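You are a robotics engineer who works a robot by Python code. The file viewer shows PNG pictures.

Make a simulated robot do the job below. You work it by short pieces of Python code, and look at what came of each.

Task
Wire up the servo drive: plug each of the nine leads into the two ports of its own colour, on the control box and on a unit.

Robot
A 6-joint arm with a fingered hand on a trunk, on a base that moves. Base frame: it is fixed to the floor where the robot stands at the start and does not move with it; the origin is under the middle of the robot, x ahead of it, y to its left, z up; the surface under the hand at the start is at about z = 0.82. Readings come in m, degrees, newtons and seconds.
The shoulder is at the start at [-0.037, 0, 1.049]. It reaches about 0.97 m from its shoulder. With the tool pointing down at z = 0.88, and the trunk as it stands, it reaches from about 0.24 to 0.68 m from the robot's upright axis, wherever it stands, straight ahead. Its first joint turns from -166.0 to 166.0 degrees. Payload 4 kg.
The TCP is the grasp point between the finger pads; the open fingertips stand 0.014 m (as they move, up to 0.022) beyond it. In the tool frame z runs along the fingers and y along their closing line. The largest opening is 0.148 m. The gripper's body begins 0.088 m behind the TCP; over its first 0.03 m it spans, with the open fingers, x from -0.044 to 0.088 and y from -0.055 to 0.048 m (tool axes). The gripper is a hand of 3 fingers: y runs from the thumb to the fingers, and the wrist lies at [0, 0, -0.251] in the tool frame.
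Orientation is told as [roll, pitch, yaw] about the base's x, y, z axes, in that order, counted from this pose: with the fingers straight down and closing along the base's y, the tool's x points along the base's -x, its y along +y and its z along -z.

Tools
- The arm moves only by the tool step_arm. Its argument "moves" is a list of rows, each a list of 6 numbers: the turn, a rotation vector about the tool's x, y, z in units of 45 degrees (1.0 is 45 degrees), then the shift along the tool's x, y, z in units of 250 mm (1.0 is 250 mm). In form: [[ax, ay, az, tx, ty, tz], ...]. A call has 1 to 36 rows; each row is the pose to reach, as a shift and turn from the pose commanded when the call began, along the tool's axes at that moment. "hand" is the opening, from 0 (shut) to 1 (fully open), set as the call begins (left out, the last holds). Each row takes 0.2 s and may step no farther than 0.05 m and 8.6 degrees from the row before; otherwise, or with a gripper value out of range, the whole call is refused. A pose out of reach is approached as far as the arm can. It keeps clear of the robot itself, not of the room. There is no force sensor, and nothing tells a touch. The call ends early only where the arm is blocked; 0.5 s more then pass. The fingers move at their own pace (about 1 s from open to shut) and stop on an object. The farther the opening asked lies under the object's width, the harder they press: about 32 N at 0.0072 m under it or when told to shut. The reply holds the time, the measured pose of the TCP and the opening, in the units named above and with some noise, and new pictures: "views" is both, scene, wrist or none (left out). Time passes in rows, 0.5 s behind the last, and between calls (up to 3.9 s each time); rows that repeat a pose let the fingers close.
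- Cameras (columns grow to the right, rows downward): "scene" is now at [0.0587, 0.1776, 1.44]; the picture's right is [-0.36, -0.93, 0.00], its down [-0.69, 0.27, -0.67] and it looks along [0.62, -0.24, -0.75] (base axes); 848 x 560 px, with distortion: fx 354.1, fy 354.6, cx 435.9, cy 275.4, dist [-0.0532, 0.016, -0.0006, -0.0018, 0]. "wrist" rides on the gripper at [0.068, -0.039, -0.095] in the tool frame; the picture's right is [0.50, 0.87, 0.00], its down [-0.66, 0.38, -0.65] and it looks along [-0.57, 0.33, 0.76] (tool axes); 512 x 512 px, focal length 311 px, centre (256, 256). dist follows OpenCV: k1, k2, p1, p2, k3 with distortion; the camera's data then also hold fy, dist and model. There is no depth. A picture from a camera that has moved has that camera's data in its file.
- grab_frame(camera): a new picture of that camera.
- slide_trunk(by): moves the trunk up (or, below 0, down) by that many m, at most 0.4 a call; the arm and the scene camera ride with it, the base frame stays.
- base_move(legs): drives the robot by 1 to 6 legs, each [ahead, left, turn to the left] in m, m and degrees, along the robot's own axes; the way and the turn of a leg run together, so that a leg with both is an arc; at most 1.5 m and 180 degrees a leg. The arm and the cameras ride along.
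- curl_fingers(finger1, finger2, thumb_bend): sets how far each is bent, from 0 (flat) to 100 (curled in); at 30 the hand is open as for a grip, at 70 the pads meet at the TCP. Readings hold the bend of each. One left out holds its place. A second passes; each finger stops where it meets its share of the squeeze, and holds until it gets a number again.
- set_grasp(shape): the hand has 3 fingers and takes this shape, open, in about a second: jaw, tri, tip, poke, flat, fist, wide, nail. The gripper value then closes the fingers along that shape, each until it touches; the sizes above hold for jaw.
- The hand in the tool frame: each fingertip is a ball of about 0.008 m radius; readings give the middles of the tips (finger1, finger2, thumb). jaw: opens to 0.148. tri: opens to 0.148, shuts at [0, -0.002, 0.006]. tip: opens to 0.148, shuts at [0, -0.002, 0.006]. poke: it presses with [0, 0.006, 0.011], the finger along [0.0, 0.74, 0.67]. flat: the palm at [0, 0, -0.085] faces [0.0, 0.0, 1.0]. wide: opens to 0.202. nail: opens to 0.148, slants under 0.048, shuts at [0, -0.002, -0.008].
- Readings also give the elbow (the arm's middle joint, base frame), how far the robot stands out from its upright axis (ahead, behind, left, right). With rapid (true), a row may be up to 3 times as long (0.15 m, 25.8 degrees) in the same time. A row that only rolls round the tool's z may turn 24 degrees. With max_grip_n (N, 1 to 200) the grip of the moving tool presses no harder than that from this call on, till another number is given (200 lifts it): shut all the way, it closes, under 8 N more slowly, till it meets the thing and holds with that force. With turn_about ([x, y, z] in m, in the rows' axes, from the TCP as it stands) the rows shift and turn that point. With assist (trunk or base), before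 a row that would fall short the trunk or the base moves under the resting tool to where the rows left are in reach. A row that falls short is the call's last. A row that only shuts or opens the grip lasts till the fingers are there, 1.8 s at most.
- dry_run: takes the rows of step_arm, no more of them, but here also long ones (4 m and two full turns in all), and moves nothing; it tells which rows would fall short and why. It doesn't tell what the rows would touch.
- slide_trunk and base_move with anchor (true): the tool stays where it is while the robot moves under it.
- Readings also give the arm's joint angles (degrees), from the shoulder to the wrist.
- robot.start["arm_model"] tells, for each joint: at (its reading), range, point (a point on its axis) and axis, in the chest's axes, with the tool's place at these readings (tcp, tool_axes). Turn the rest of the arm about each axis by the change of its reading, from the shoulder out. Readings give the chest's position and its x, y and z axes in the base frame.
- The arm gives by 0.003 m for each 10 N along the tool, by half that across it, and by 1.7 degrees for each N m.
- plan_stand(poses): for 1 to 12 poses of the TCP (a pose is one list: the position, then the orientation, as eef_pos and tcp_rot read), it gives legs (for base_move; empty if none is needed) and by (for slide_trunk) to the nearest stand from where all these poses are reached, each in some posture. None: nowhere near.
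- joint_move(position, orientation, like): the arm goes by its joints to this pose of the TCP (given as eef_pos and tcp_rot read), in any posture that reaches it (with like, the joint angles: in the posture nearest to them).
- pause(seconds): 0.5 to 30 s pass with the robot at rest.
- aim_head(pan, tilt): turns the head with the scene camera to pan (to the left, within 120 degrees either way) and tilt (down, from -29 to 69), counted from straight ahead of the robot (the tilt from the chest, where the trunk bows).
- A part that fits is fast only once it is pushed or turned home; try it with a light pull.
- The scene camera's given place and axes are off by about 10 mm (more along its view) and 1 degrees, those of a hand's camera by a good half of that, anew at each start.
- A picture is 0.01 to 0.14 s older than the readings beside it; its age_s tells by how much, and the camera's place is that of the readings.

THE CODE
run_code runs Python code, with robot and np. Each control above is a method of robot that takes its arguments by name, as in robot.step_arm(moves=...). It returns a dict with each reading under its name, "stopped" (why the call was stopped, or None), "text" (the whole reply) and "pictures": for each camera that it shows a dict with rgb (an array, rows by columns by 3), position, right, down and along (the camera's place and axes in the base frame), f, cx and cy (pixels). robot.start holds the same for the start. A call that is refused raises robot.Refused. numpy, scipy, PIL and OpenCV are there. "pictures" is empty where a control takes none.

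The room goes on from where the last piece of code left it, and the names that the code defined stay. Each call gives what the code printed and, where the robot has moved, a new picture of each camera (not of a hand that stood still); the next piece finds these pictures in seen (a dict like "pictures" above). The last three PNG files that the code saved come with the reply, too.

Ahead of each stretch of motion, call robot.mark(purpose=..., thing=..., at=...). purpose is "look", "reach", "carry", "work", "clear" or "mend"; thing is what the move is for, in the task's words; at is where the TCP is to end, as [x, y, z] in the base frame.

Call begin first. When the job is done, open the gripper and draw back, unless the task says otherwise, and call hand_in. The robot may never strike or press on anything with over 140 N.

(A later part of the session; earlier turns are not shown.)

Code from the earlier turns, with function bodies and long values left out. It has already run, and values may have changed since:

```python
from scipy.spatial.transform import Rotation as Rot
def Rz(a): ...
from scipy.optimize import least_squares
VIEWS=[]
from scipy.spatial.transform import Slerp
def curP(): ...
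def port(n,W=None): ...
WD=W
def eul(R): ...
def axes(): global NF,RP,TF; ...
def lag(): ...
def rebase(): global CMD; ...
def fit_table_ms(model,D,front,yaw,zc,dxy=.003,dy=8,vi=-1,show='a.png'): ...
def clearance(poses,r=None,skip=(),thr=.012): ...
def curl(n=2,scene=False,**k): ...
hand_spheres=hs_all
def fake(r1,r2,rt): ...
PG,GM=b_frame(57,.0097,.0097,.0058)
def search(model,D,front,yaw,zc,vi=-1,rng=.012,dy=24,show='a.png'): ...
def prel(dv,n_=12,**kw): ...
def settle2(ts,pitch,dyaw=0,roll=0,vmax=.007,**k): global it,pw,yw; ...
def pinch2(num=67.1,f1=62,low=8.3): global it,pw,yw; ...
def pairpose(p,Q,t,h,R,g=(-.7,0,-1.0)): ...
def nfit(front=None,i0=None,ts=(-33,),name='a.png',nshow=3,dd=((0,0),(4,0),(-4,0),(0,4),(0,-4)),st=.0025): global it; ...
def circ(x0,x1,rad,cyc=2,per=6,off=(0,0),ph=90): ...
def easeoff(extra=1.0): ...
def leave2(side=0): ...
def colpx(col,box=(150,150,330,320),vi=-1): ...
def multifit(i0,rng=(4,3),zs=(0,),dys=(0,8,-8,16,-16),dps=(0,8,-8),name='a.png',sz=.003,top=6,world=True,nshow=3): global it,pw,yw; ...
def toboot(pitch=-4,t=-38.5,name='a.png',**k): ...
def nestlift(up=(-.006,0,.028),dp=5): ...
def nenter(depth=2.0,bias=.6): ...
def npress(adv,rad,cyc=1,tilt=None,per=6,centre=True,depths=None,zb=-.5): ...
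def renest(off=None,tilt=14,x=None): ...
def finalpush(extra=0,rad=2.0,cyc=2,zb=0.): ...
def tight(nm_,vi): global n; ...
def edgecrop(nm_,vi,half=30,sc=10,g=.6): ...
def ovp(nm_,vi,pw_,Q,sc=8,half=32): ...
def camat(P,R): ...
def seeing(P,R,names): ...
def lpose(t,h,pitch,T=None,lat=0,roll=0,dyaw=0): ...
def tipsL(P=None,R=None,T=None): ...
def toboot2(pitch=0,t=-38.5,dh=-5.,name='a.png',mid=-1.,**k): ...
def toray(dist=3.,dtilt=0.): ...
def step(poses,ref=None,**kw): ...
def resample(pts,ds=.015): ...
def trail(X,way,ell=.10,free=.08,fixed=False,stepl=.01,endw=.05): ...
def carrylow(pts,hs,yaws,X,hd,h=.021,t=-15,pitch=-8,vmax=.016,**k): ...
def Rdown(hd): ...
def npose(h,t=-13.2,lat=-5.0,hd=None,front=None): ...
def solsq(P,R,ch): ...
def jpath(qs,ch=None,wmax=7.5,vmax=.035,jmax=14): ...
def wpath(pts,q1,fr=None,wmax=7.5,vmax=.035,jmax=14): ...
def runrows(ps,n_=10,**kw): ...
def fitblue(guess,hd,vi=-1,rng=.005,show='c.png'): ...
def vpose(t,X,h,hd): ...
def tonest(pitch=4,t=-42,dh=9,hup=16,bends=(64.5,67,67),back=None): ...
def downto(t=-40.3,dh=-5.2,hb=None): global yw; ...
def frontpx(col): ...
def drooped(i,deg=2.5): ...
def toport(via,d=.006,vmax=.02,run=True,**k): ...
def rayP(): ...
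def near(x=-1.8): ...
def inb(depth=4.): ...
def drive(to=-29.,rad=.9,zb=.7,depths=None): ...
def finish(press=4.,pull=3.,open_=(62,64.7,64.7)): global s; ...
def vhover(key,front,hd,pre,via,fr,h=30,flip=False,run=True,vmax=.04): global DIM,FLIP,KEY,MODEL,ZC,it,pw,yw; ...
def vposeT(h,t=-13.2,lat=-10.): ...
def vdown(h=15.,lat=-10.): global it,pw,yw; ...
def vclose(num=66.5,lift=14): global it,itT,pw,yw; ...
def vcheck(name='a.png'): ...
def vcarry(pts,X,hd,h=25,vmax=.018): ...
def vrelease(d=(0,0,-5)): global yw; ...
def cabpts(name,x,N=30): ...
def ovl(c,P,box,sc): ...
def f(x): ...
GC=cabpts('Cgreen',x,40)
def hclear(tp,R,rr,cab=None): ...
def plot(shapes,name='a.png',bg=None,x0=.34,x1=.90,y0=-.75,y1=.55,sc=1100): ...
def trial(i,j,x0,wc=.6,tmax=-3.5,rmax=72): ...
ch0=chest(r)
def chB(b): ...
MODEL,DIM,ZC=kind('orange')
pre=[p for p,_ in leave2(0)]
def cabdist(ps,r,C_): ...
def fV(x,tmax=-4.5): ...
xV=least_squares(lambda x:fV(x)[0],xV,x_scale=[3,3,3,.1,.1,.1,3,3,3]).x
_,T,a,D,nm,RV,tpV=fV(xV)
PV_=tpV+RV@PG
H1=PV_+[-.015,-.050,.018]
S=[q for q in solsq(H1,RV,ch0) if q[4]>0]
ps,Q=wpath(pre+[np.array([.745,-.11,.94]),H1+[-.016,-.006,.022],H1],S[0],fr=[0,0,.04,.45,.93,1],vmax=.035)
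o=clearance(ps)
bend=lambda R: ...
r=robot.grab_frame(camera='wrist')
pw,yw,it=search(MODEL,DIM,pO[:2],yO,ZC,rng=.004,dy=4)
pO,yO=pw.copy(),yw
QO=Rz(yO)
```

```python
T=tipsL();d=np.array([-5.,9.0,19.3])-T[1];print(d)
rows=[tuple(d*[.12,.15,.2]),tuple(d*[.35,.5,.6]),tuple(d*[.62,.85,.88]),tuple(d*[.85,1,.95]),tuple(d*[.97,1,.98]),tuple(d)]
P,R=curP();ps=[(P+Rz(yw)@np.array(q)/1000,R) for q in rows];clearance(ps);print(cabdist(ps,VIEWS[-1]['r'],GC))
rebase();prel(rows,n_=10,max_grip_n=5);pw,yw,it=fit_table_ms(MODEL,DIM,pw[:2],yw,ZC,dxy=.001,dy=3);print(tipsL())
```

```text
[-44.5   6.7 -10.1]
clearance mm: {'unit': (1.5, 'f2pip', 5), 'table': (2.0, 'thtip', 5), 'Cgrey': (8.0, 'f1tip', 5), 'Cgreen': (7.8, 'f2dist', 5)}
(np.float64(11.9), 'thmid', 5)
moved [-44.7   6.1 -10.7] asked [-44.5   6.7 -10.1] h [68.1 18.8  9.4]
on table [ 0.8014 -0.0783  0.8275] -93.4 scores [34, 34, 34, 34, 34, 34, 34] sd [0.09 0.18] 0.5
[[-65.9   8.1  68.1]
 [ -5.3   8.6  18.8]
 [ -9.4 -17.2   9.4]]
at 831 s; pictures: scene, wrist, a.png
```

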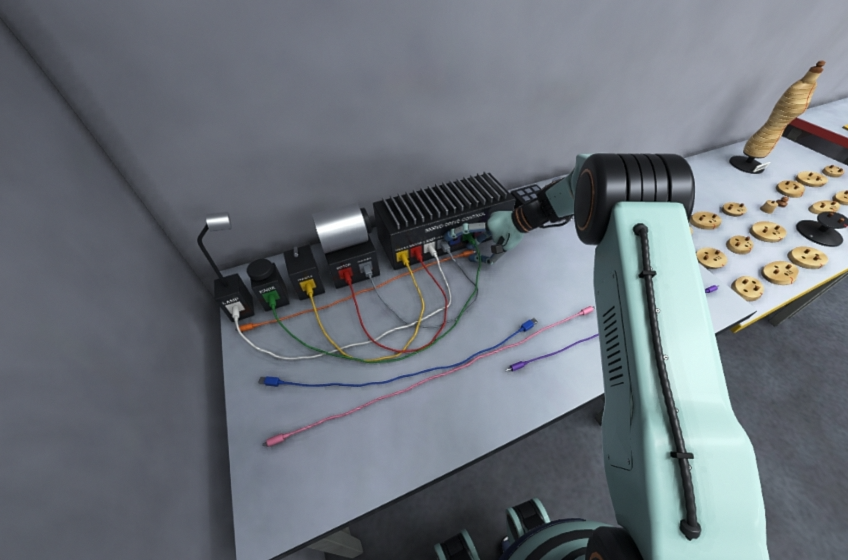

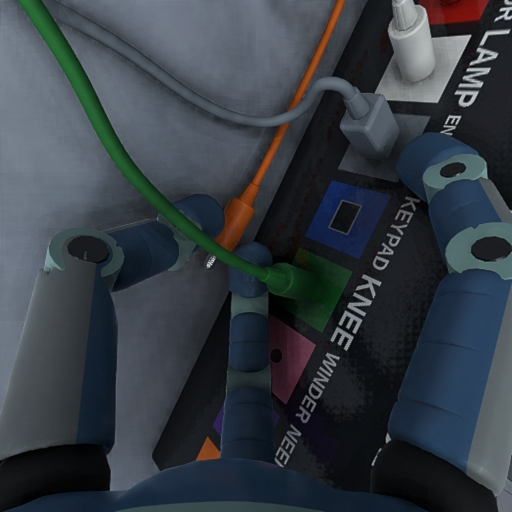

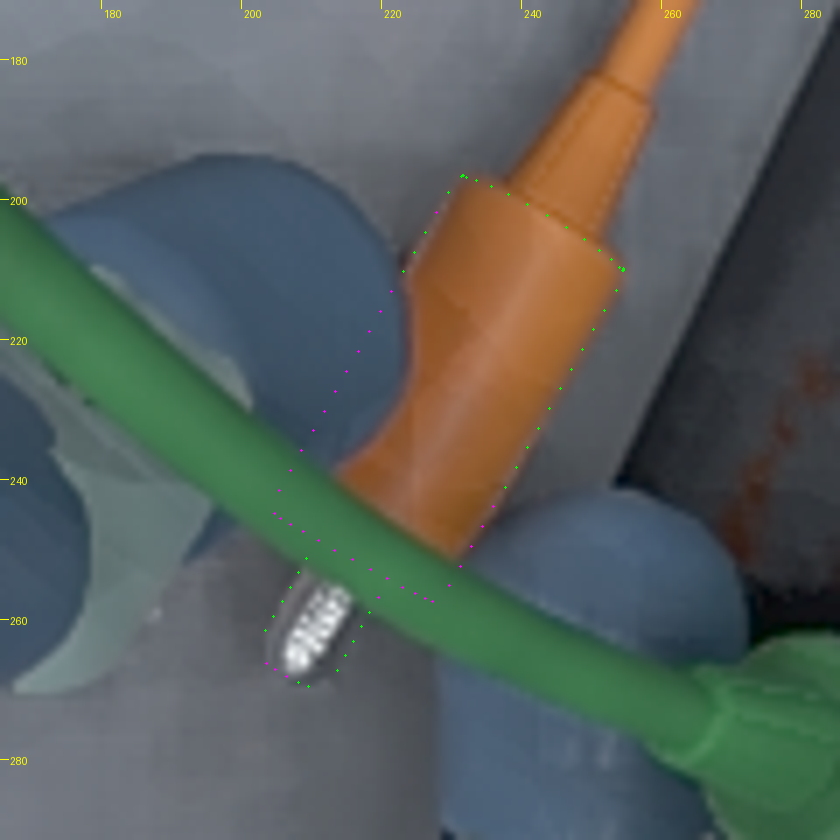

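```python
prel([(-.7,.6,-.9)],n_=1)
curl(thumb_bend=67,n=8);pw,yw,it=fit_table_ms(MODEL,DIM,pw[:2],yw,ZC,dxy=.001,dy=3,show='b.png');print(tipsL())
```

```text
moved [-1.1  1.3 -0.5] asked [-0.7  0.6 -0.9] h [67.6 18.3  8.8]
locate 564 {'Cred': 3, 'Cgreen': 31, 'Cgrey': 22, 'Corange': 5, 'Cblue': 44, 'Cpink': 21, 'Cwhite': 25} [0.1  0.25 0.33] [0.03 0.06 0.01] 0.1
bend [35.0, 69.0, 67.0] tips [[42.1, 0.2, 64.9], [-0.1, -9.0, -0.3], [-0.9, 13.3, -1.9]] lag [-0.   0.7 -0.4]
on table [ 0.8035 -0.0784  0.8275] -95.5 scores [25, 29, 17, 16, 16, 16, 24] sd [0.1  0.18] 0.5
[[-67.3   4.7  67.3]
 [ -6.7   7.4  18. ]
 [-11.9 -13.5  11.9]]
at 832 s; pictures: scene, wrist, b.png
```

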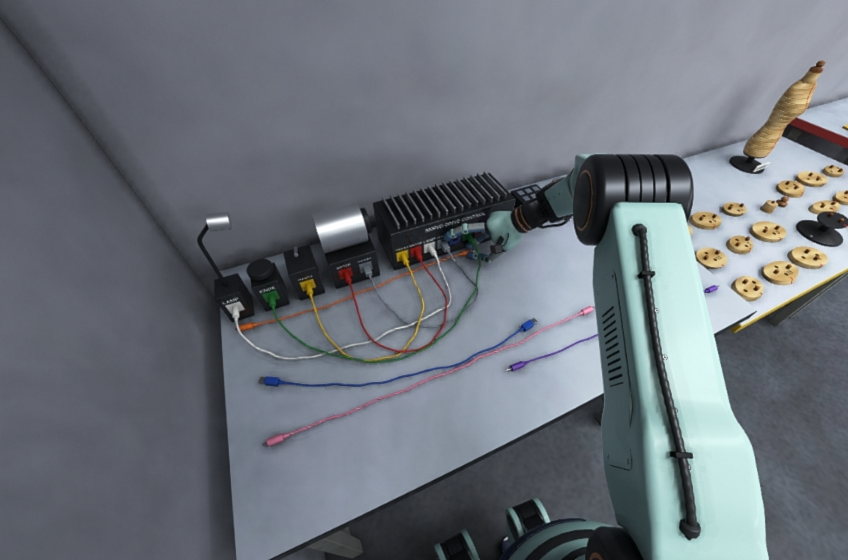

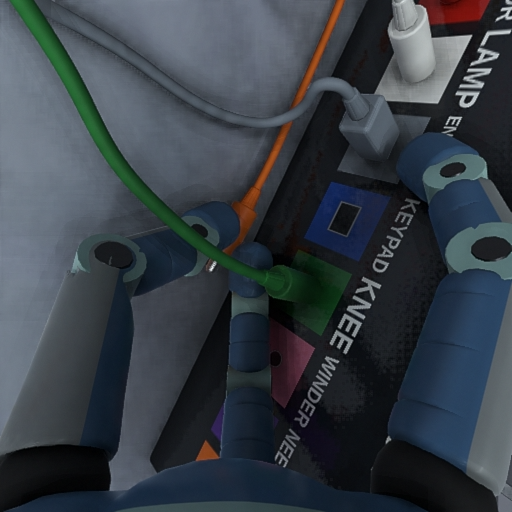

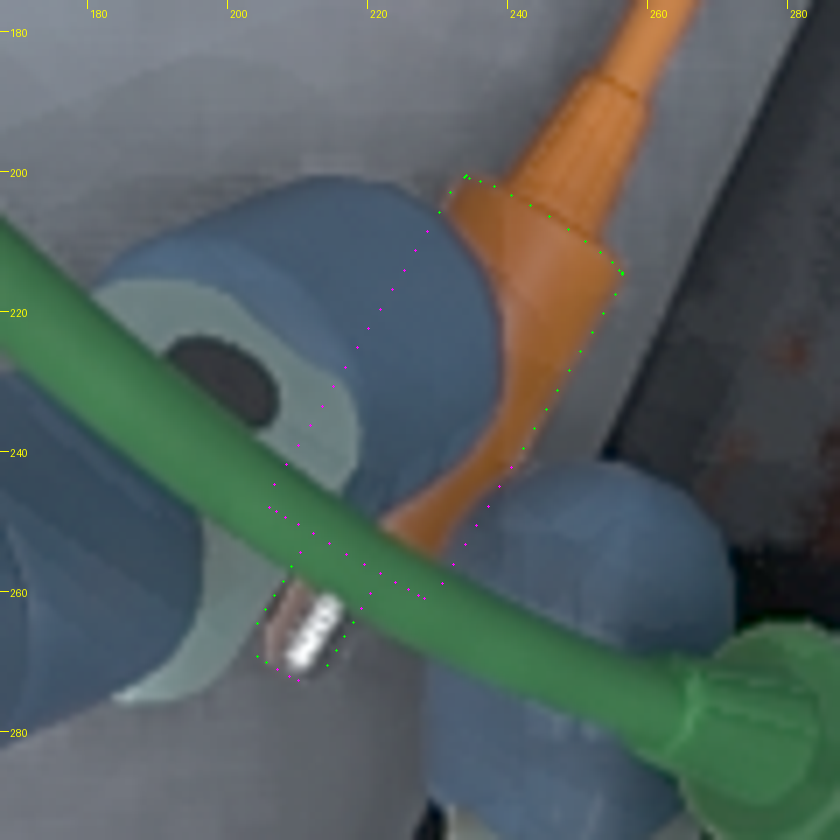

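```python
itD=dict(it);robot.mark(purpose='carry',thing='orange lead plug',at=[.735,-.215,.835])
prel([(2,0,-.3),(7,-1,-.4),(15,-3,-.4),(23,-5,-.4),(28,-6.5,-.4)],n_=8)
multifit(dict(itD,vi=len(VIEWS)-1),rng=(6,3),zs=(0,),world=False,dys=(0,5,-5),dps=(0,),sz=.001,nshow=2);print(tipsL())
```

```text
moved [27.7 -6.5  0.9] asked [28.  -6.5 -0.4] h [68.3 18.9 12.6]
20 0.24 axis [[793.0, -104.2, 8.3], [794.0, -86.3, 6.9], [795.0, -69.3, 5.6]] [  0.1  -4.5 -93.3] tips h [68.3 18.9 12.6]
19 0.23 axis [[790.0, -104.8, 6.4], [792.3, -87.0, 7.4], [794.5, -70.1, 8.3]] [  0.1   3.2 -97.5] tips h [68.3 18.9 12.6]
565 G [ -5.6  -0.1 -10.9] [  -6.7   13.3 -159.7] n 28 sc 20 med 0.24 f1,f2,th in plug [[-61.0, 8.8, 64.9], [-4.4, 9.0, 11.0], [-10.8, -11.0, 5.2]]
[[-65.9   8.7  68.3]
 [ -5.3   9.   18.9]
 [-11.1 -10.9  12.6]]
at 834 s; pictures: scene, wrist, a.png
```

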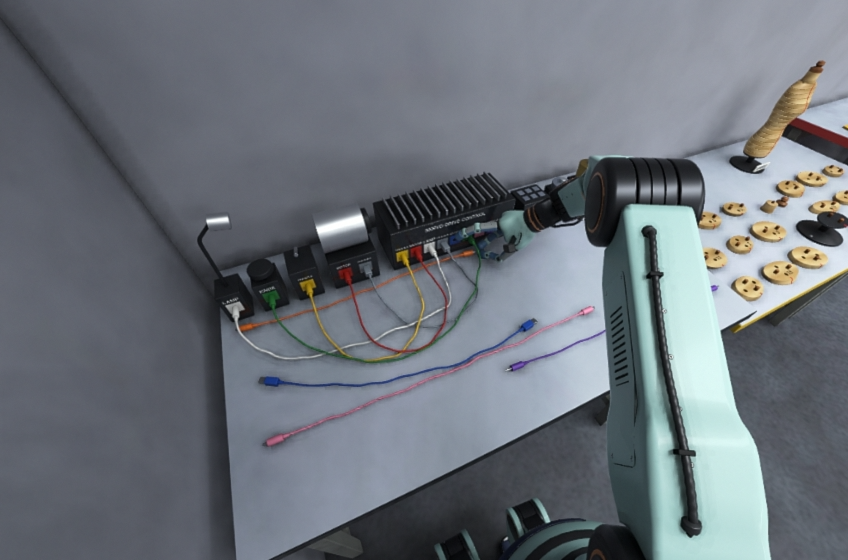

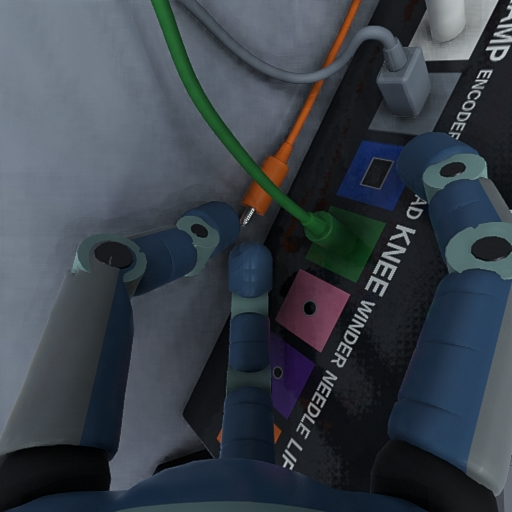

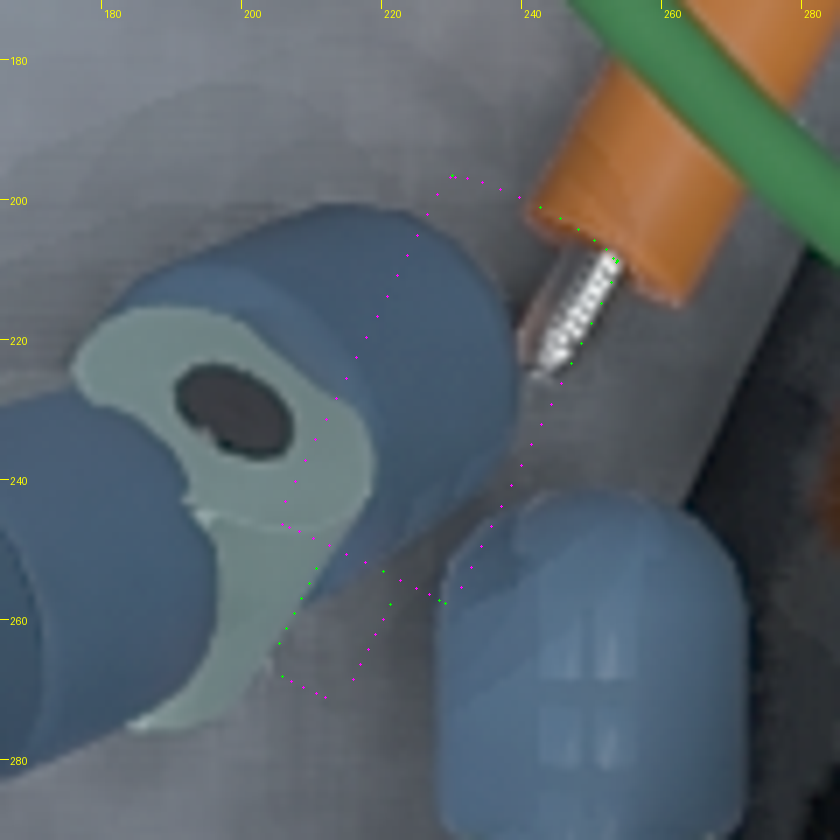

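```python
pw,yw,it=search(MODEL,DIM,np.array([.8025,-.0785]),-94,ZC,rng=.005,dy=4);print(tipsL())
def optV(off,x0,tmax=-5.5,gap=2.5,cl=1.):
    def f(x):
        R=Rot.from_rotvec(x[3:6]).as_matrix();p=pw+Rz(yw)[:,1]*-off/1000;tp=p+x[:3]/1000;du,dt,dg,dc,W,nm=hclear(tp,R,x[6:9]);T=(W[[0,6,12]]-p)@Rz(yw)*1000;rho=np.hypot(T[:,1],T[:,2])
        W2=W.copy();W2[:,1]=np.minimum(W[:,1],port('Cgreen')[1]-.001);rad=hand_spheres(fake(*x[6:9]))[1];q=(W2-port('Cgreen'))@RP;r_=np.hypot(q[:,1],q[:,2])
        dg=(np.minimum(np.hypot(r_,np.maximum(0,-.020-q[:,0]))-.0065,np.hypot(r_,np.maximum(0,-.041-q[:,0]))-.003)-rad)*1000
        dt2=hclear(tp,R,x[6:9]+[0,0,gap])[1];a=np.degrees(np.arctan2(T[:,2],T[:,1]*[1,1,-1]));m=lambda v:np.maximum(0,v)
        return np.r_[(rho[1:]-14.4)*3,m(T[1:,0]-tmax)*2,(T[1,0]-T[2,0])*.15,a[1:]*.05,m(cl-du)*2,m(.3-dt2)*2,m(2.-dg[6:]),m(6-dg[:6]),m(9.-x[6:9]),m(x[6:9]-80)],T,a,(du,dt,dg,dc),nm,R,tp
    x=least_squares(lambda x:f(x)[0],x0,x_scale=[3,3,3,.1,.1,.1,3,3,3]).x;_,T,a,D,nm,R,tp=f(x)
    print(off,x[6:].round(1),T.round(1).tolist(),a.round(0),[(round(float(d.min()),1),nm[d.argmin()]) for d in D],eul(R@GM.T));return x,R,tp
for off in (0,4,8,12,16,22): optV(off,xV)
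```

```text
found [ 0.8019 -0.0782  0.8274] -93.9 off guess [-0.6  0.3] 0.1 scores [50, 50, 50, 39, 50] med 0.3
[[-39.5   0.9  68.3]
 [ 21.1   1.9  18.9]
 [ 15.5 -18.1  12.6]]
0 [61.  12.4 18.5] [[-52.1, 10.2, 59.1], [-5.5, 10.7, 9.6], [-13.8, -14.0, 3.1]] [80. 42. 13.] [(0.9, 'f2dip'), (1.5, 'thdist'), (6.0, 'f1tip'), (12.0, 'thmid')] [-8.9  6.5 62.2]
4 [55.9 13.9 19.7] [[-39.0, 15.7, 59.1], [-5.5, 13.6, 4.7], [-14.9, -14.1, 3.0]] [75. 19. 12.] [(1.0, 'f2dip'), (1.3, 'thdist'), (6.0, 'f1tip'), (13.5, 'thmid')] [ 1.7 -2.5 64.3]
8 [57.7 13.  20.4] [[-39.1, 18.3, 59.1], [-5.5, 14.0, 3.4], [-13.0, -14.1, 2.7]] [73. 14. 11.] [(1.0, 'f2pip'), (0.3, 'f2dip'), (6.0, 'f1tip'), (14.6, 'thmid')] [ 4.8 -1.8 67.2]
12 [61.4 12.5 20.5] [[-43.8, 20.2, 59.1], [-5.5, 14.1, 2.7], [-11.1, -14.2, 2.6]] [71. 11. 10.] [(1.0, 'f2pip'), (0.3, 'f2dip'), (6.0, 'f1tip'), (13.8, 'thdip')] [ 6.4  1.7 70.6]
16 [65.6 11.7 21. ] [[-48.9, 22.2, 59.1], [-5.5, 14.2, 2.1], [-9.1, -14.2, 2.5]] [69.  8. 10.] [(1.0, 'f2pip'), (0.3, 'f2dist'), (6.0, 'f1tip'), (13.0, 'thdip')] [ 8.3  5.  74. ]
22 [74.6  9.6 22.5] [[-60.0, 25.0, 59.1], [-5.5, 14.3, 1.8], [-5.5, -14.2, 2.3]] [67.  7.  9.] [(1.0, 'f1dip'), (0.3, 'f2tip'), (6.0, 'f1tip'), (12.8, 'thdip')] [10.6 11.2 79.2]
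at 834 s; pictures: a.png
```

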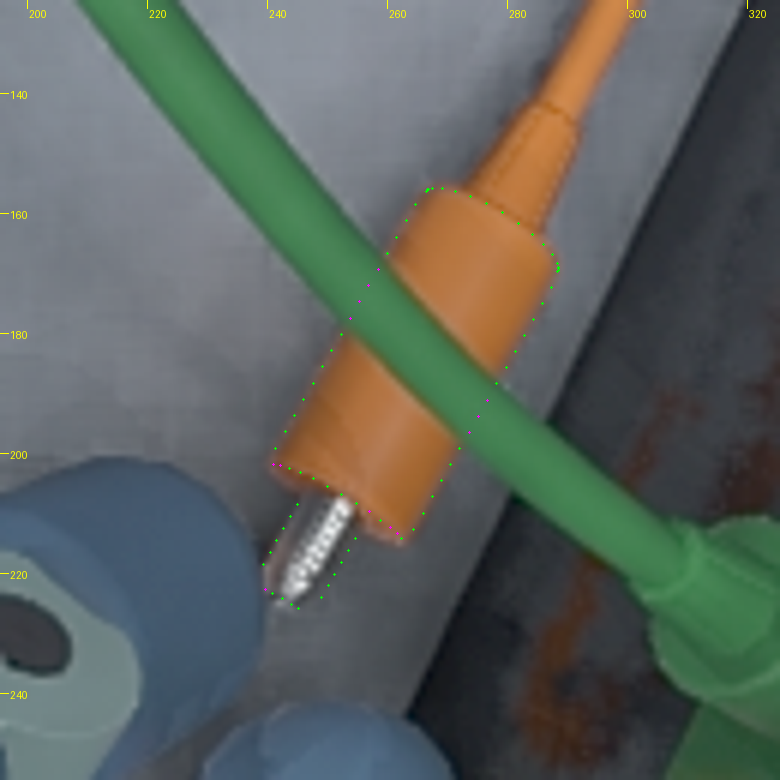

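```python
x2,R2,tp2=optV(0,xV,tmax=-6.);robot.mark(purpose='mend',thing='orange lead plug',at=[float(v) for v in tp2])
curl(finger1=bend(x2[6]+3),finger2=bend(x2[7]+.5),thumb_bend=bend(x2[8]+2.5),n=1)
Tt=np.array(VIEWS[-1]['r']['fingertips']);Y=Rz(yw);g=np.r_[pw[:2],WD['zt']]+Y@np.array([-6.2,10.3,16.1])/1000;P2=g+R2@(PG-Tt[1]);P,R=curP()
Rm=Slerp([0,1],Rot.from_matrix([R,R2]));ps=[(P2+Y@np.array(d)/1000,Rm(f).as_matrix()) for d,f in [((23,-4,3.5),.3),((16,0,3.),.7),((8,.8,2.5),1),((2,.6,2),1),((0,.2,.8),1),((0,0,0),1)]]
o=clearance(ps);print(cabdist(ps,VIEWS[-1]['r'],GC));print([((np.array(p+(Tt-PG)@R_.T)-np.r_[pw[:2],WD['zt']])@Y*1000).round(1)[1:].tolist() for p,R_ in ps])
assert o['unit'][0]>-.0005 and o['table'][0]>-.001
runrows(ps,n_=10);pw,yw,it=fit_table_ms(MODEL,DIM,pw[:2],yw,ZC,dxy=.001,dy=3);print(tipsL())
```

```text
0 [61.1 12.4 18.4] [[-52.8, 10.1, 59.1], [-6.0, 10.6, 9.6], [-14.3, -14.0, 3.1]] [80. 42. 13.] [(0.9, 'f2dip'), (1.5, 'thdist'), (6.0, 'f1tip'), (11.7, 'thmid')] [-9.1  6.6 62.2]
locate 566 {'Cpurple': 20, 'Cgreen': 33, 'Cgrey': 30, 'Cblue': 30, 'Cpink': 44, 'Cwhite': 16} [0.53 0.99 0.02] [ 0.06  0.07 -0.05] 0.08
bend [37.0, 67.0, 63.0] tips [[40.9, -0.1, 62.9], [-0.6, -12.0, -2.6], [-3.1, 17.8, -4.6]] lag [0.1 1.2 0.7]
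clearance mm: {'unit': (0.2, 'f1tip', 3), 'table': (1.7, 'thdist', 5), 'Cgreen': (11.2, 'f2dist', 3)}
(np.float64(9.9), 'thmid', 4)
[[[16.5, 6.5, 20.2], [9.3, -21.7, 12.9]], [[9.7, 10.4, 19.4], [1.5, -17.6, 12.6]], [[1.8, 11.1, 18.6], [-7.1, -16.8, 12.3]], [[-4.2, 10.9, 18.1], [-13.1, -17.0, 11.8]], [[-6.2, 10.5, 16.9], [-15.1, -17.4, 10.6]], [[-6.2, 10.3, 16.1], [-15.1, -17.6, 9.8]]]
miss [ 1.3 -0.6 -0.7] [-0.4 -0.3  0.3] [28.6, 58.5, 0.0, 67.4, 66.0, 63.0, -78.0] fingers [38.0, 67.0, 63.0] 0.0635 [[58.2, 33.2, 5.8999999999999995], [-12.4, 6.7, 6.7], [-0.1, -20.6, 5.7]]
on table [ 0.8019 -0.0782  0.8275] -92.7 scores [47, 47, 47, 47, 47, 47, 47] sd [0.06 0.17] 0.4
[[-57.4  10.9  70.2]
 [ -5.5  11.8  15.4]
 [-14.8 -15.9   8.9]]
at 836 s; pictures: scene, wrist, a.png
```

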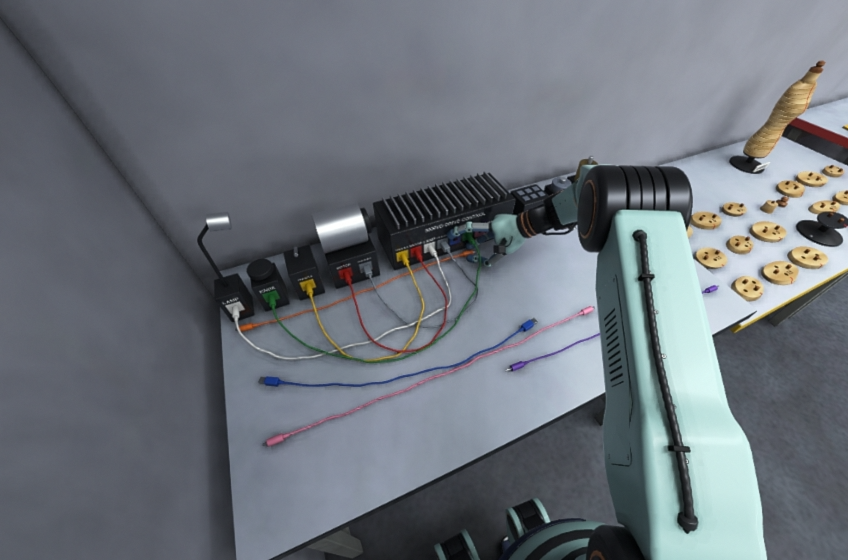

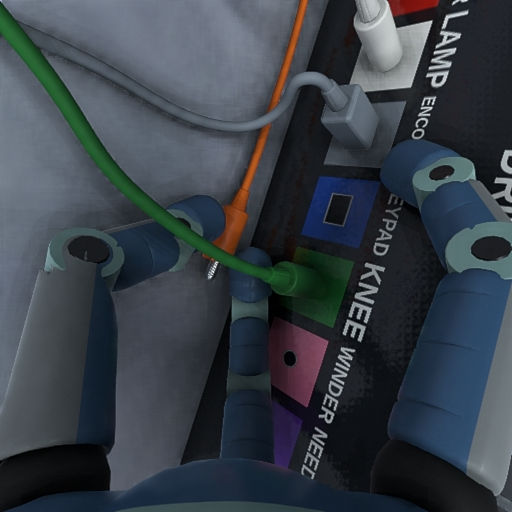

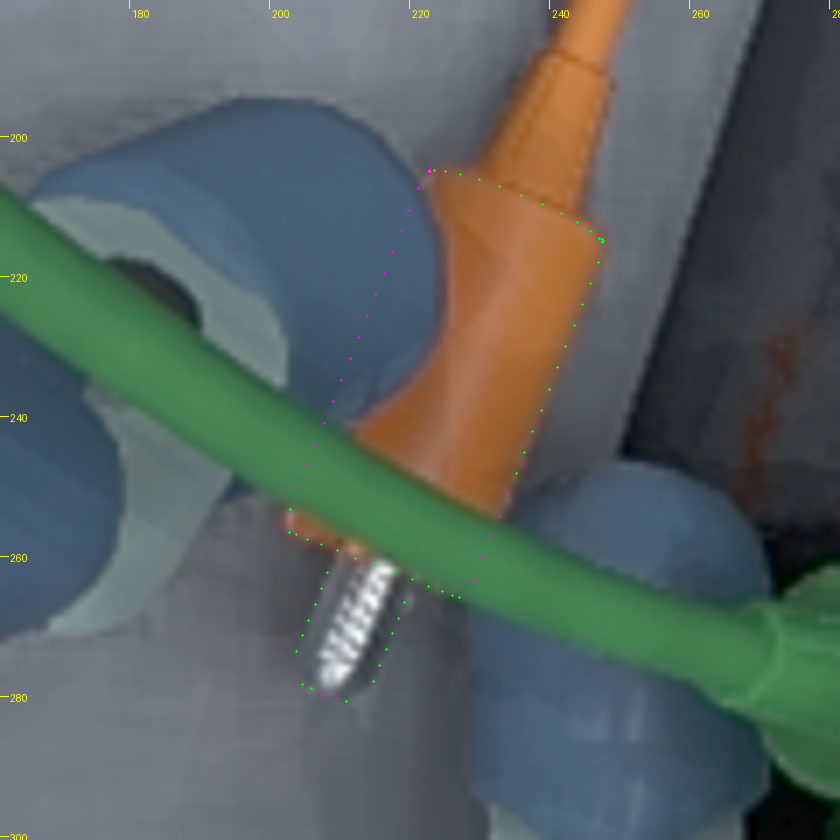

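```python
curl(thumb_bend=68.5,n=8);print(VIEWS[-1]['r']['fingertips']);pw,yw,it=fit_table_ms(MODEL,DIM,pw[:2],yw,ZC,dxy=.001,dy=4,show='b.png');print(tipsL())
```

```text
locate 568 {'Cred': 1, 'Cpurple': 8, 'Cgreen': 33, 'Cgrey': 26, 'Cblue': 41, 'Cpink': 27, 'Cwhite': 24} [-0.2   0.26  0.52] [0.08 0.06 0.1 ] 0.08
bend [39.0, 67.0, 68.0] tips [[39.5, 0.1, 58.7], [-0.6, -12.0, -2.6], [-1.4, 11.7, -0.9]] lag [ 1.2 -0.8 -0.8]
[[0.0571, 0.0329, 0.0069], [-0.0124, 0.0067, 0.0067], [0.0003, -0.0133, 0.0051]]
on table [ 0.8022 -0.0785  0.8275] -103.2 scores [23, 25, 23, 25, 23, 23, 28] sd [0.09 0.19] 0.5
[[-58.3   0.5  68.8]
 [ -7.6  10.2  15.4]
 [-12.4 -12.9  13.3]]
at 838 s; pictures: scene, wrist, b.png
```

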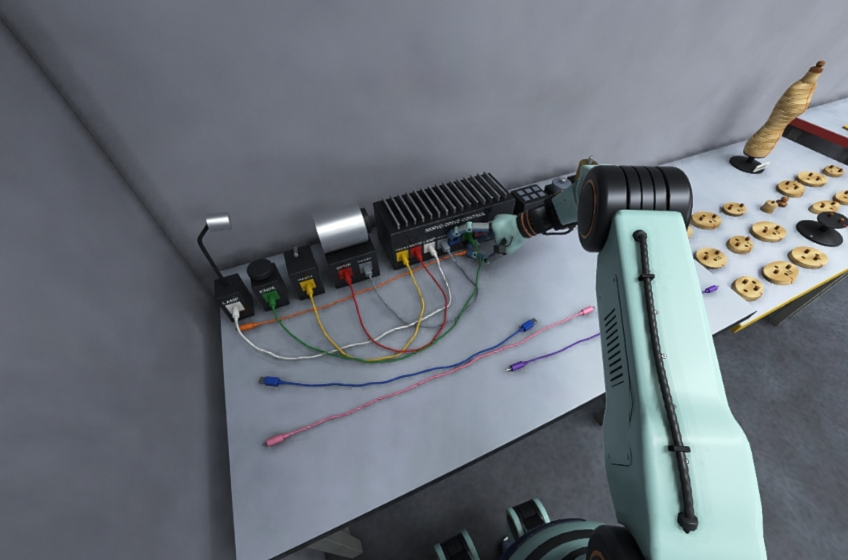

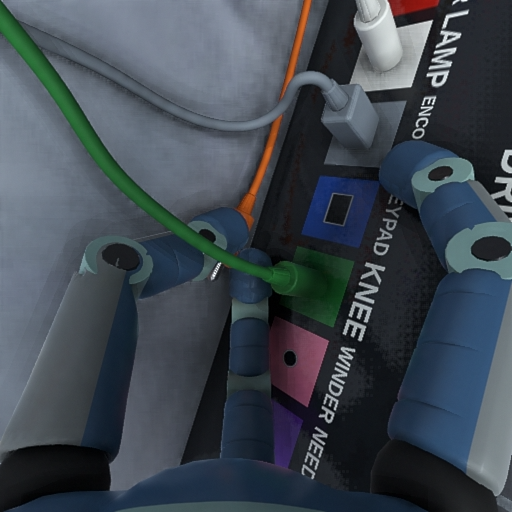

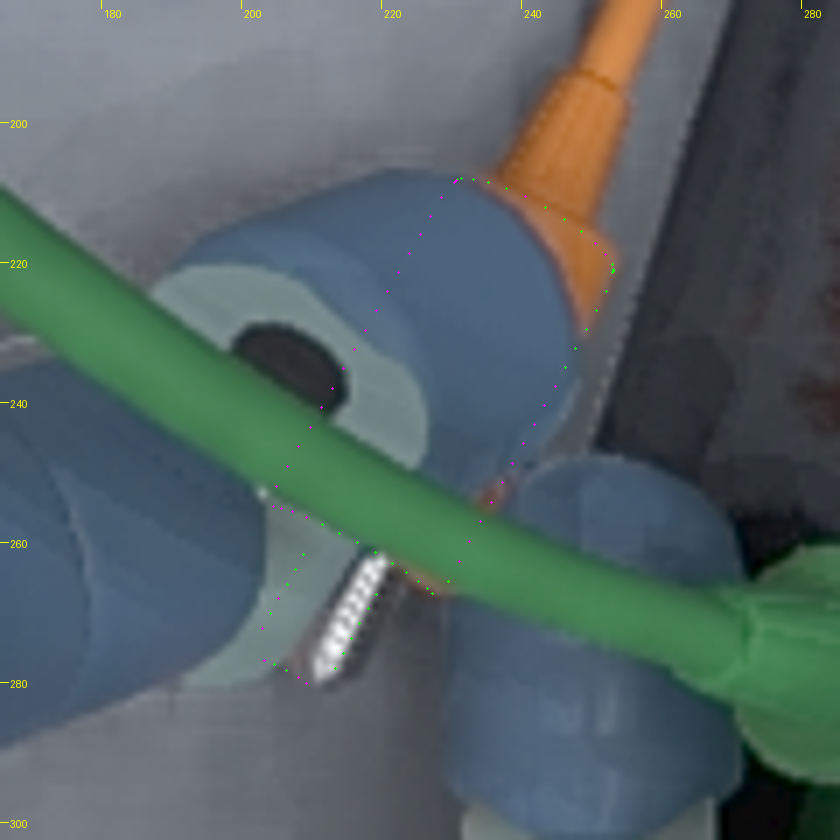

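```python
itD=dict(it);robot.mark(purpose='carry',thing='orange lead plug',at=[.735,-.215,.835]);rebase();yw=-98.
prel([(0,0,-1.6),(1,0,-2.),(5,-.5,-2.2),(12,-2,-2.2),(20,-4,-2.2),(26,-5,-2.2),(29,-5.5,-2.2)],n_=8);print(VIEWS[-1]['r']['bend'],VIEWS[-1]['r']['fingertips'],lag())
multifit(dict(itD,vi=len(VIEWS)-1),rng=(6,3),zs=(0,),world=False,dys=(0,5,-5),dps=(0,),sz=.001,nshow=2);print(tipsL())
```

```text
(still moving for 1 frames)
moved [29.2 -7.3 -1.4] asked [29.  -5.5 -2.2] h [67.4 15.3 12.4]
[39.0, 66.0, 68.0] [[0.0571, 0.0329, 0.0069], [-0.0122, 0.0082, 0.0061], [-0.0004, -0.0105, 0.006]] [-1.8  0.2  0.8]
37 0.26 axis [[793.0, -103.9, 4.9], [798.3, -86.7, 5.3], [803.2, -70.5, 5.7]] [  -0.     1.4 -107. ] tips h [67.4 15.3 12.4]
37 0.23 axis [[794.1, -103.8, 4.7], [799.1, -86.5, 4.7], [803.9, -70.2, 4.7]] [  -0.     0.1 -106.2] tips h [67.4 15.3 12.4]
569 G [ -6.2  -3.2 -11.1] [  -8.2    9.7 -170.8] n 50 sc 37 med 0.26 f1,f2,th in plug [[-56.8, -4.7, 61.1], [-5.5, 9.4, 10.3], [-9.5, -12.1, 7.3]]
[[-55.3  -4.7  67.4]
 [ -5.3   9.4  15.3]
 [ -9.3 -12.1  12.4]]
at 840 s; pictures: scene, wrist, a.png
```

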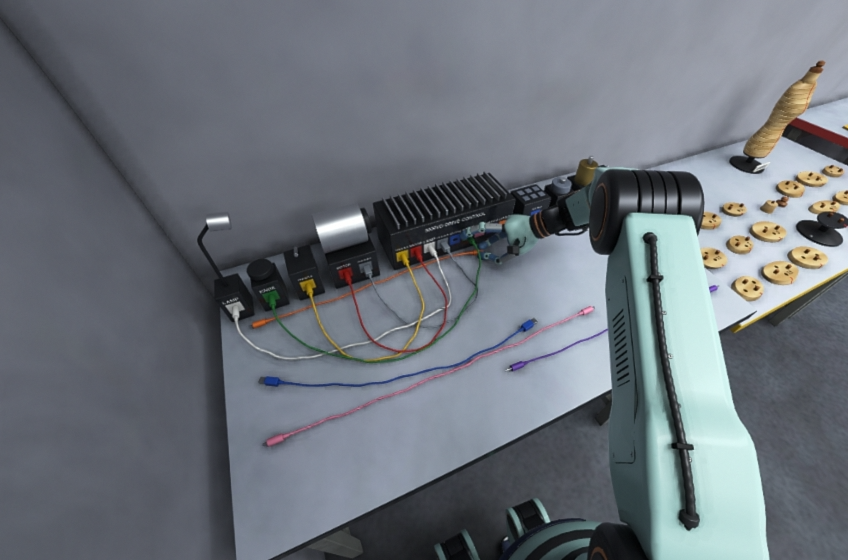

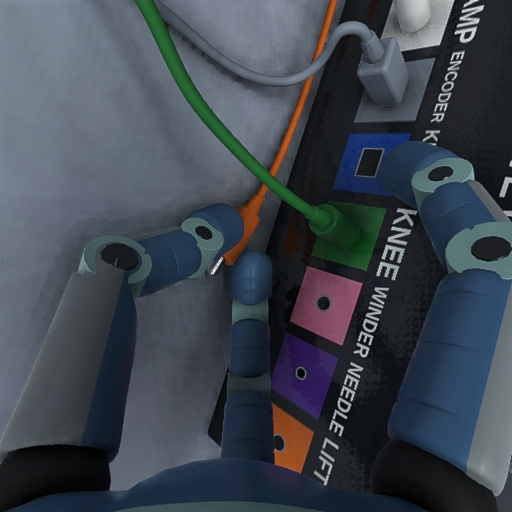

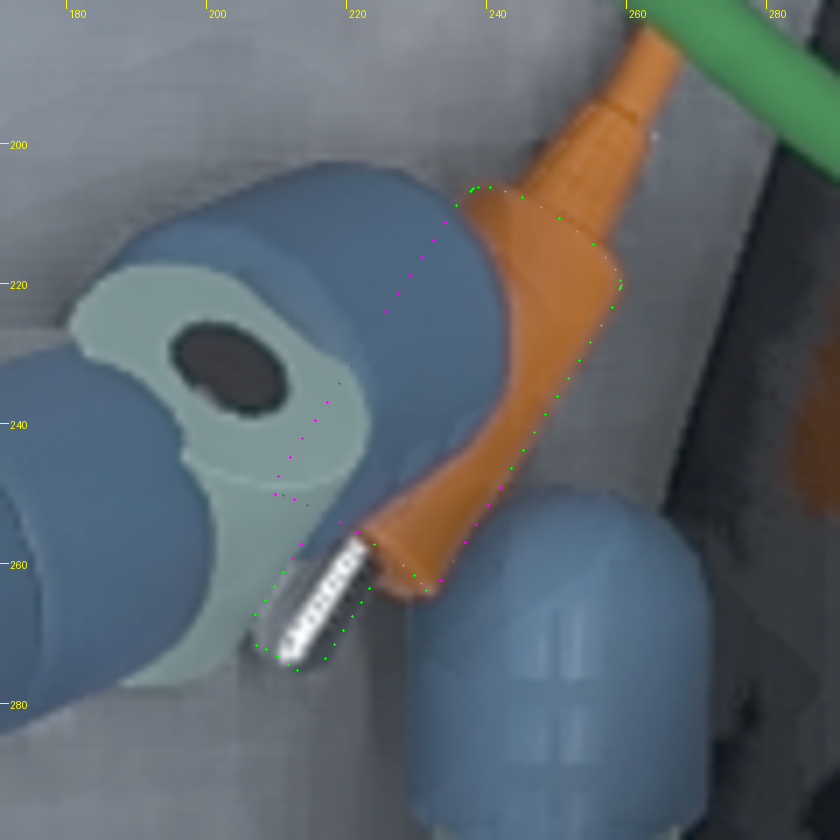

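```python
itD=dict(it);yw=-114.;N=9;u=(1-np.cos(np.pi*np.arange(1,N+1)/N))/2
robot.mark(purpose='carry',thing='orange lead plug',at=[.76,-.17,.835])
prel([(80*k,4*np.sin(np.pi*k),-.1*k) for k in u],n_=8);print(VIEWS[-1]['r']['bend'],VIEWS[-1]['r']['fingertips'],lag())
multifit(dict(itD,vi=len(VIEWS)-1),rng=(6,3),zs=(0,),world=False,dys=(0,5,-5),dps=(0,),sz=.001,nshow=2);print(tipsL())
```

```text
moved [78.6 -0.6 -0.4] asked [80.   0.  -0.1] h [67.  14.6 12.3]
[39.0, 67.0, 68.0] [[0.0571, 0.0329, 0.0069], [-0.0112, 0.007, 0.0065], [0.0005, -0.0109, 0.006]] [-1.8  1.7  0.5]
40 0.14 axis [[760.5, -174.6, 5.0], [766.0, -157.5, 5.3], [771.2, -141.3, 5.5]] [   0.     0.9 -107.7] tips h [67.  14.6 12.3]
33 0.22 axis [[759.6, -174.1, 4.4], [766.1, -157.4, 4.8], [772.3, -141.6, 5.3]] [  -0.1    1.5 -111.4] tips h [67.  14.6 12.3]
570 G [ -5.5  -2.9 -10.5] [  -8.3    9.  -171.5] n 46 sc 40 med 0.14 f1,f2,th in plug [[-55.3, -5.2, 61.2], [-5.4, 8.2, 9.5], [-9.0, -12.8, 7.2]]
[[-54.3  -5.2  67. ]
 [ -5.2   8.2  14.6]
 [ -8.8 -12.8  12.3]]
at 842 s; pictures: scene, wrist, a.png
```

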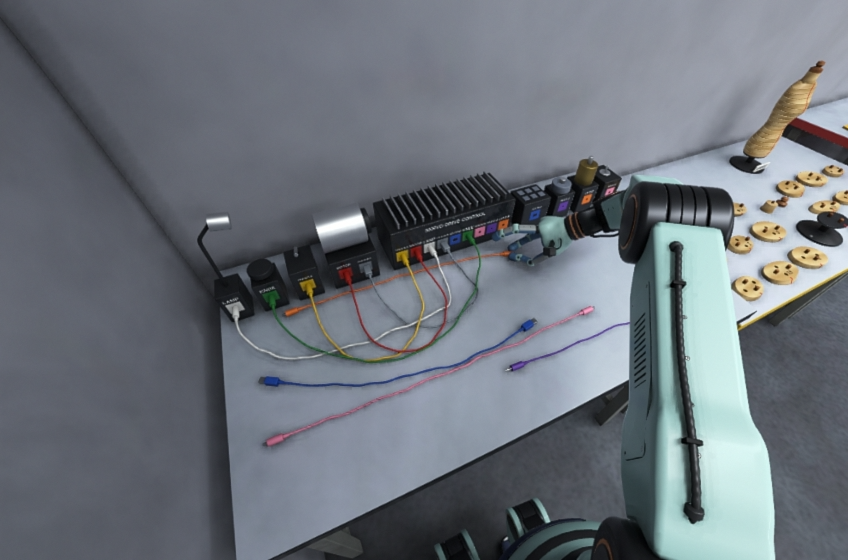

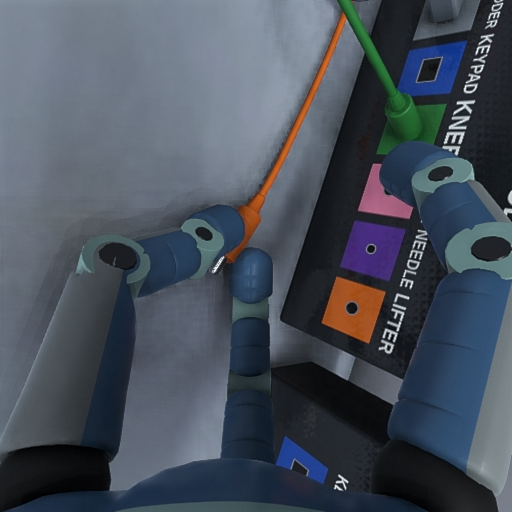

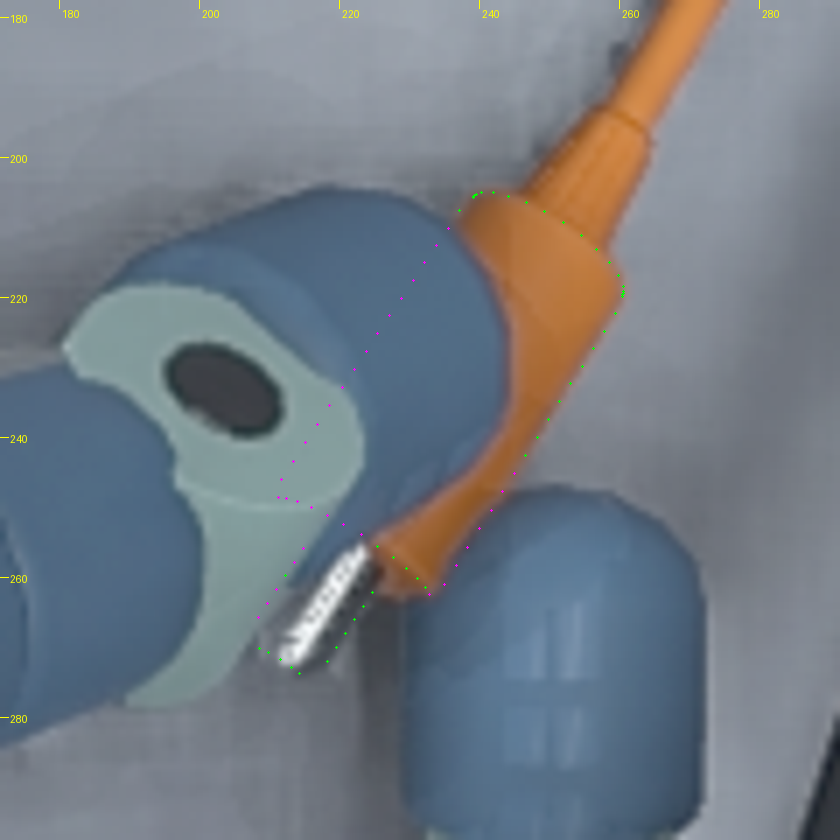

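```python
front=pw[:2].copy()+[-.0005,0];hd=yw;robot.mark(purpose='reach',thing='orange lead plug',at=[.765,-.16,.836])
prel([(0,0,3),(1,0,10),(2,-1,20),(2,-2,24)],n_=1,max_grip_n=40);curl(finger1=68.3,finger2=68.3,thumb_bend=60.3,n=4)
pw,yw,it=search(MODEL,DIM,front,hd,ZC,rng=.006,dy=8)
Q=vhover('orangeR',pw[:2],yw,[],[],[],h=28,flip=True,run=False);print(Q[[0,-1]].round(0))
```

```text
moved [ 3.8 -1.4 22.9] asked [ 2 -2 24] h [89.9 37.3 35.2]
locate 572 {'Cgreen': 31, 'Ublue': 12, 'Corange': 22, 'Cblue': 31, 'Cpink': 43} [0.67 0.13 0.71] [ 0.05  0.07 -0.03] 0.1
bend [66.0, 68.0, 60.0] tips [[11.8, 0.2, 15.9], [-0.6, -10.2, -0.4], [-4.2, 23.8, -7.4]] lag [-1.9  0.2 -0.6]
found [ 0.758  -0.1745  0.8275] -106.7 off guess [-2.   0.1] 1.0 scores [51, 51, 51, 51, 38] med 0.15
11 rows; q min [ 21.  54.  53.   4.  63. -76.] max [38. 60. 61. 59. 72. -6.]
clearance mm: {'unit': (11.8, 'f1pip', 10)}
[[ 38.  60.  61.  59.  72. -76.]
 [ 21.  56.  53.   4.  63.  -6.]]
at 845 s; pictures: scene, wrist, a.png
```

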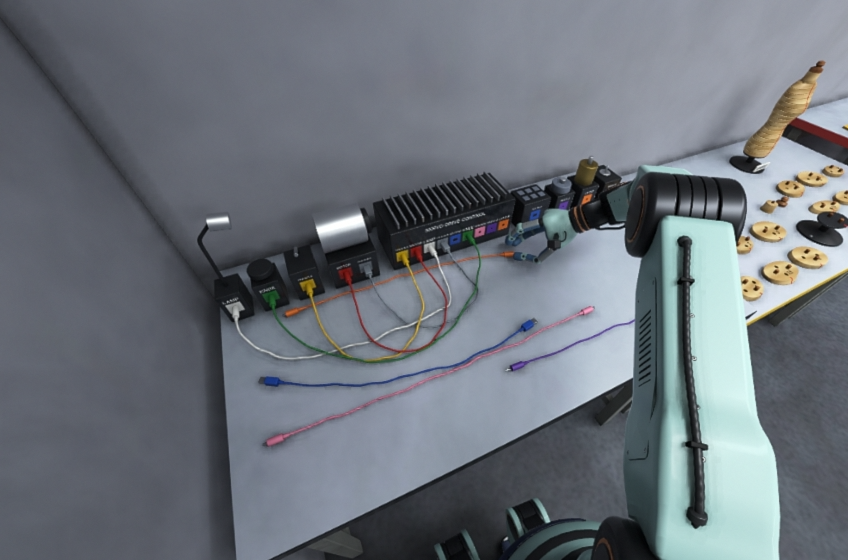

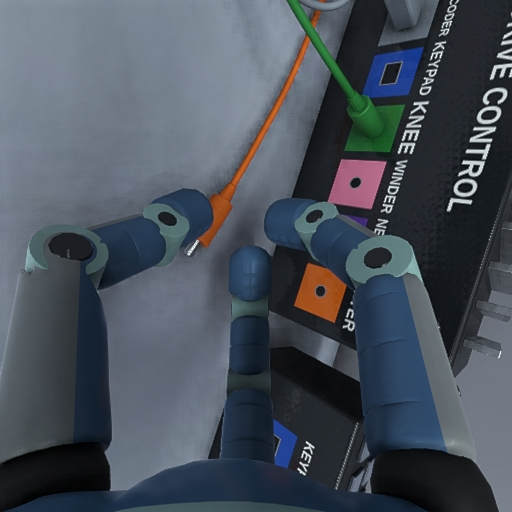

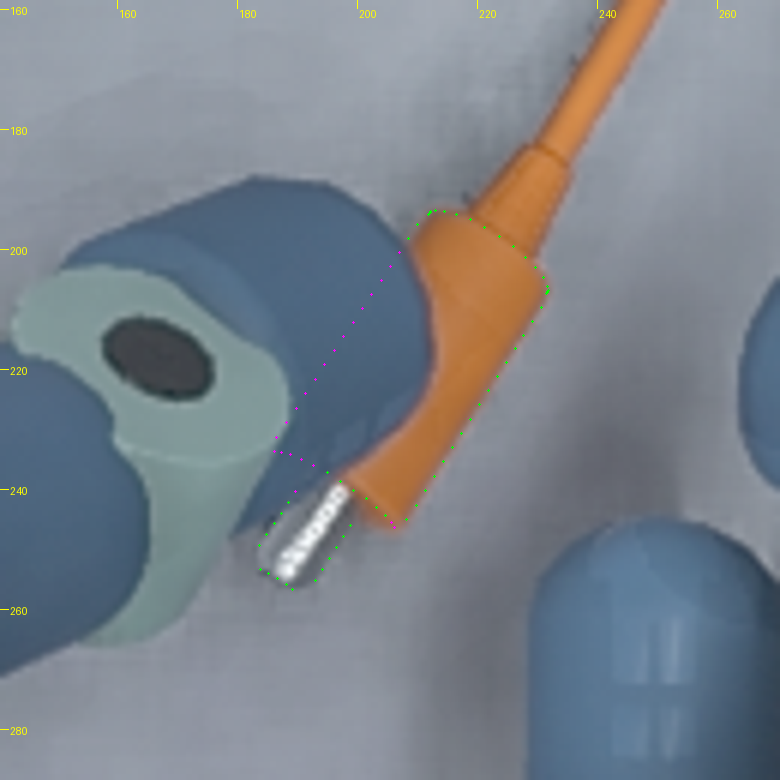

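```python
vhover('orangeR',pw[:2],yw,[],[],[],h=26,flip=True);vdown()
```

```text
11 rows; q min [ 21.  54.  53.   4.  63. -76.] max [38. 60. 61. 59. 72. -6.]
clearance mm: {'unit': (11.8, 'f1pip', 10), 'table': (11.0, 'f1tip', 10)}
miss [ 1.9 -0.3  1.5] [ 0.  -0.2 -0.1] [21.1, 56.5, 0.0, 52.3, 3.6, 62.7, -5.9] fingers [68.0, 68.0, 60.0] 0.0191 [[9.799999999999999, 5.4, 5.3], [-9.9, 6.1000000000000005, 5.5], [0.4, -27.3, 6.3]]
locate 574 {'Ublue': 44, 'Cpurple': 17, 'Cpink': 35, 'Cgreen': 3} [0.6  0.11 0.96] [-0.01  0.02  0.04] 0.1
bend [68.0, 68.0, 60.0] tips [[8.3, 0.2, 13.7], [-0.6, -10.2, -0.4], [-4.2, 23.8, -7.4]] lag [ 1.7 -0.1  1.6]
found [ 0.7582 -0.1744  0.8275] -106.3 off guess [0.2 0.2] 0.4 scores [48, 35, 48, 35, 49] med 0.28
[[-23.1  17.1  22.3]
 [ -3.4  17.6  22.1]
 [-14.  -15.7  21.2]]
miss [-1.4 -0.2 -1. ] [ 0.2  0.3 -0.1] [21.1, 57.5, 0.0, 52.6, 3.6, 62.0, -6.6] fingers [68.0, 68.0, 60.0] 0.0191 [[9.799999999999999, 5.4, 5.3], [-9.9, 6.1000000000000005, 5.5], [0.4, -27.3, 6.3]]
on table [ 0.7586 -0.1743  0.8275] -107.1 scores [48, 48, 48, 48, 48, 48, 48] sd [0.14 0.07] 0.2
[[-22.4  13.5   8.7]
 [ -2.7  14.4   8.5]
 [-12.6 -19.1   7.9]]
at 849 s; pictures: scene, wrist, a.png
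```

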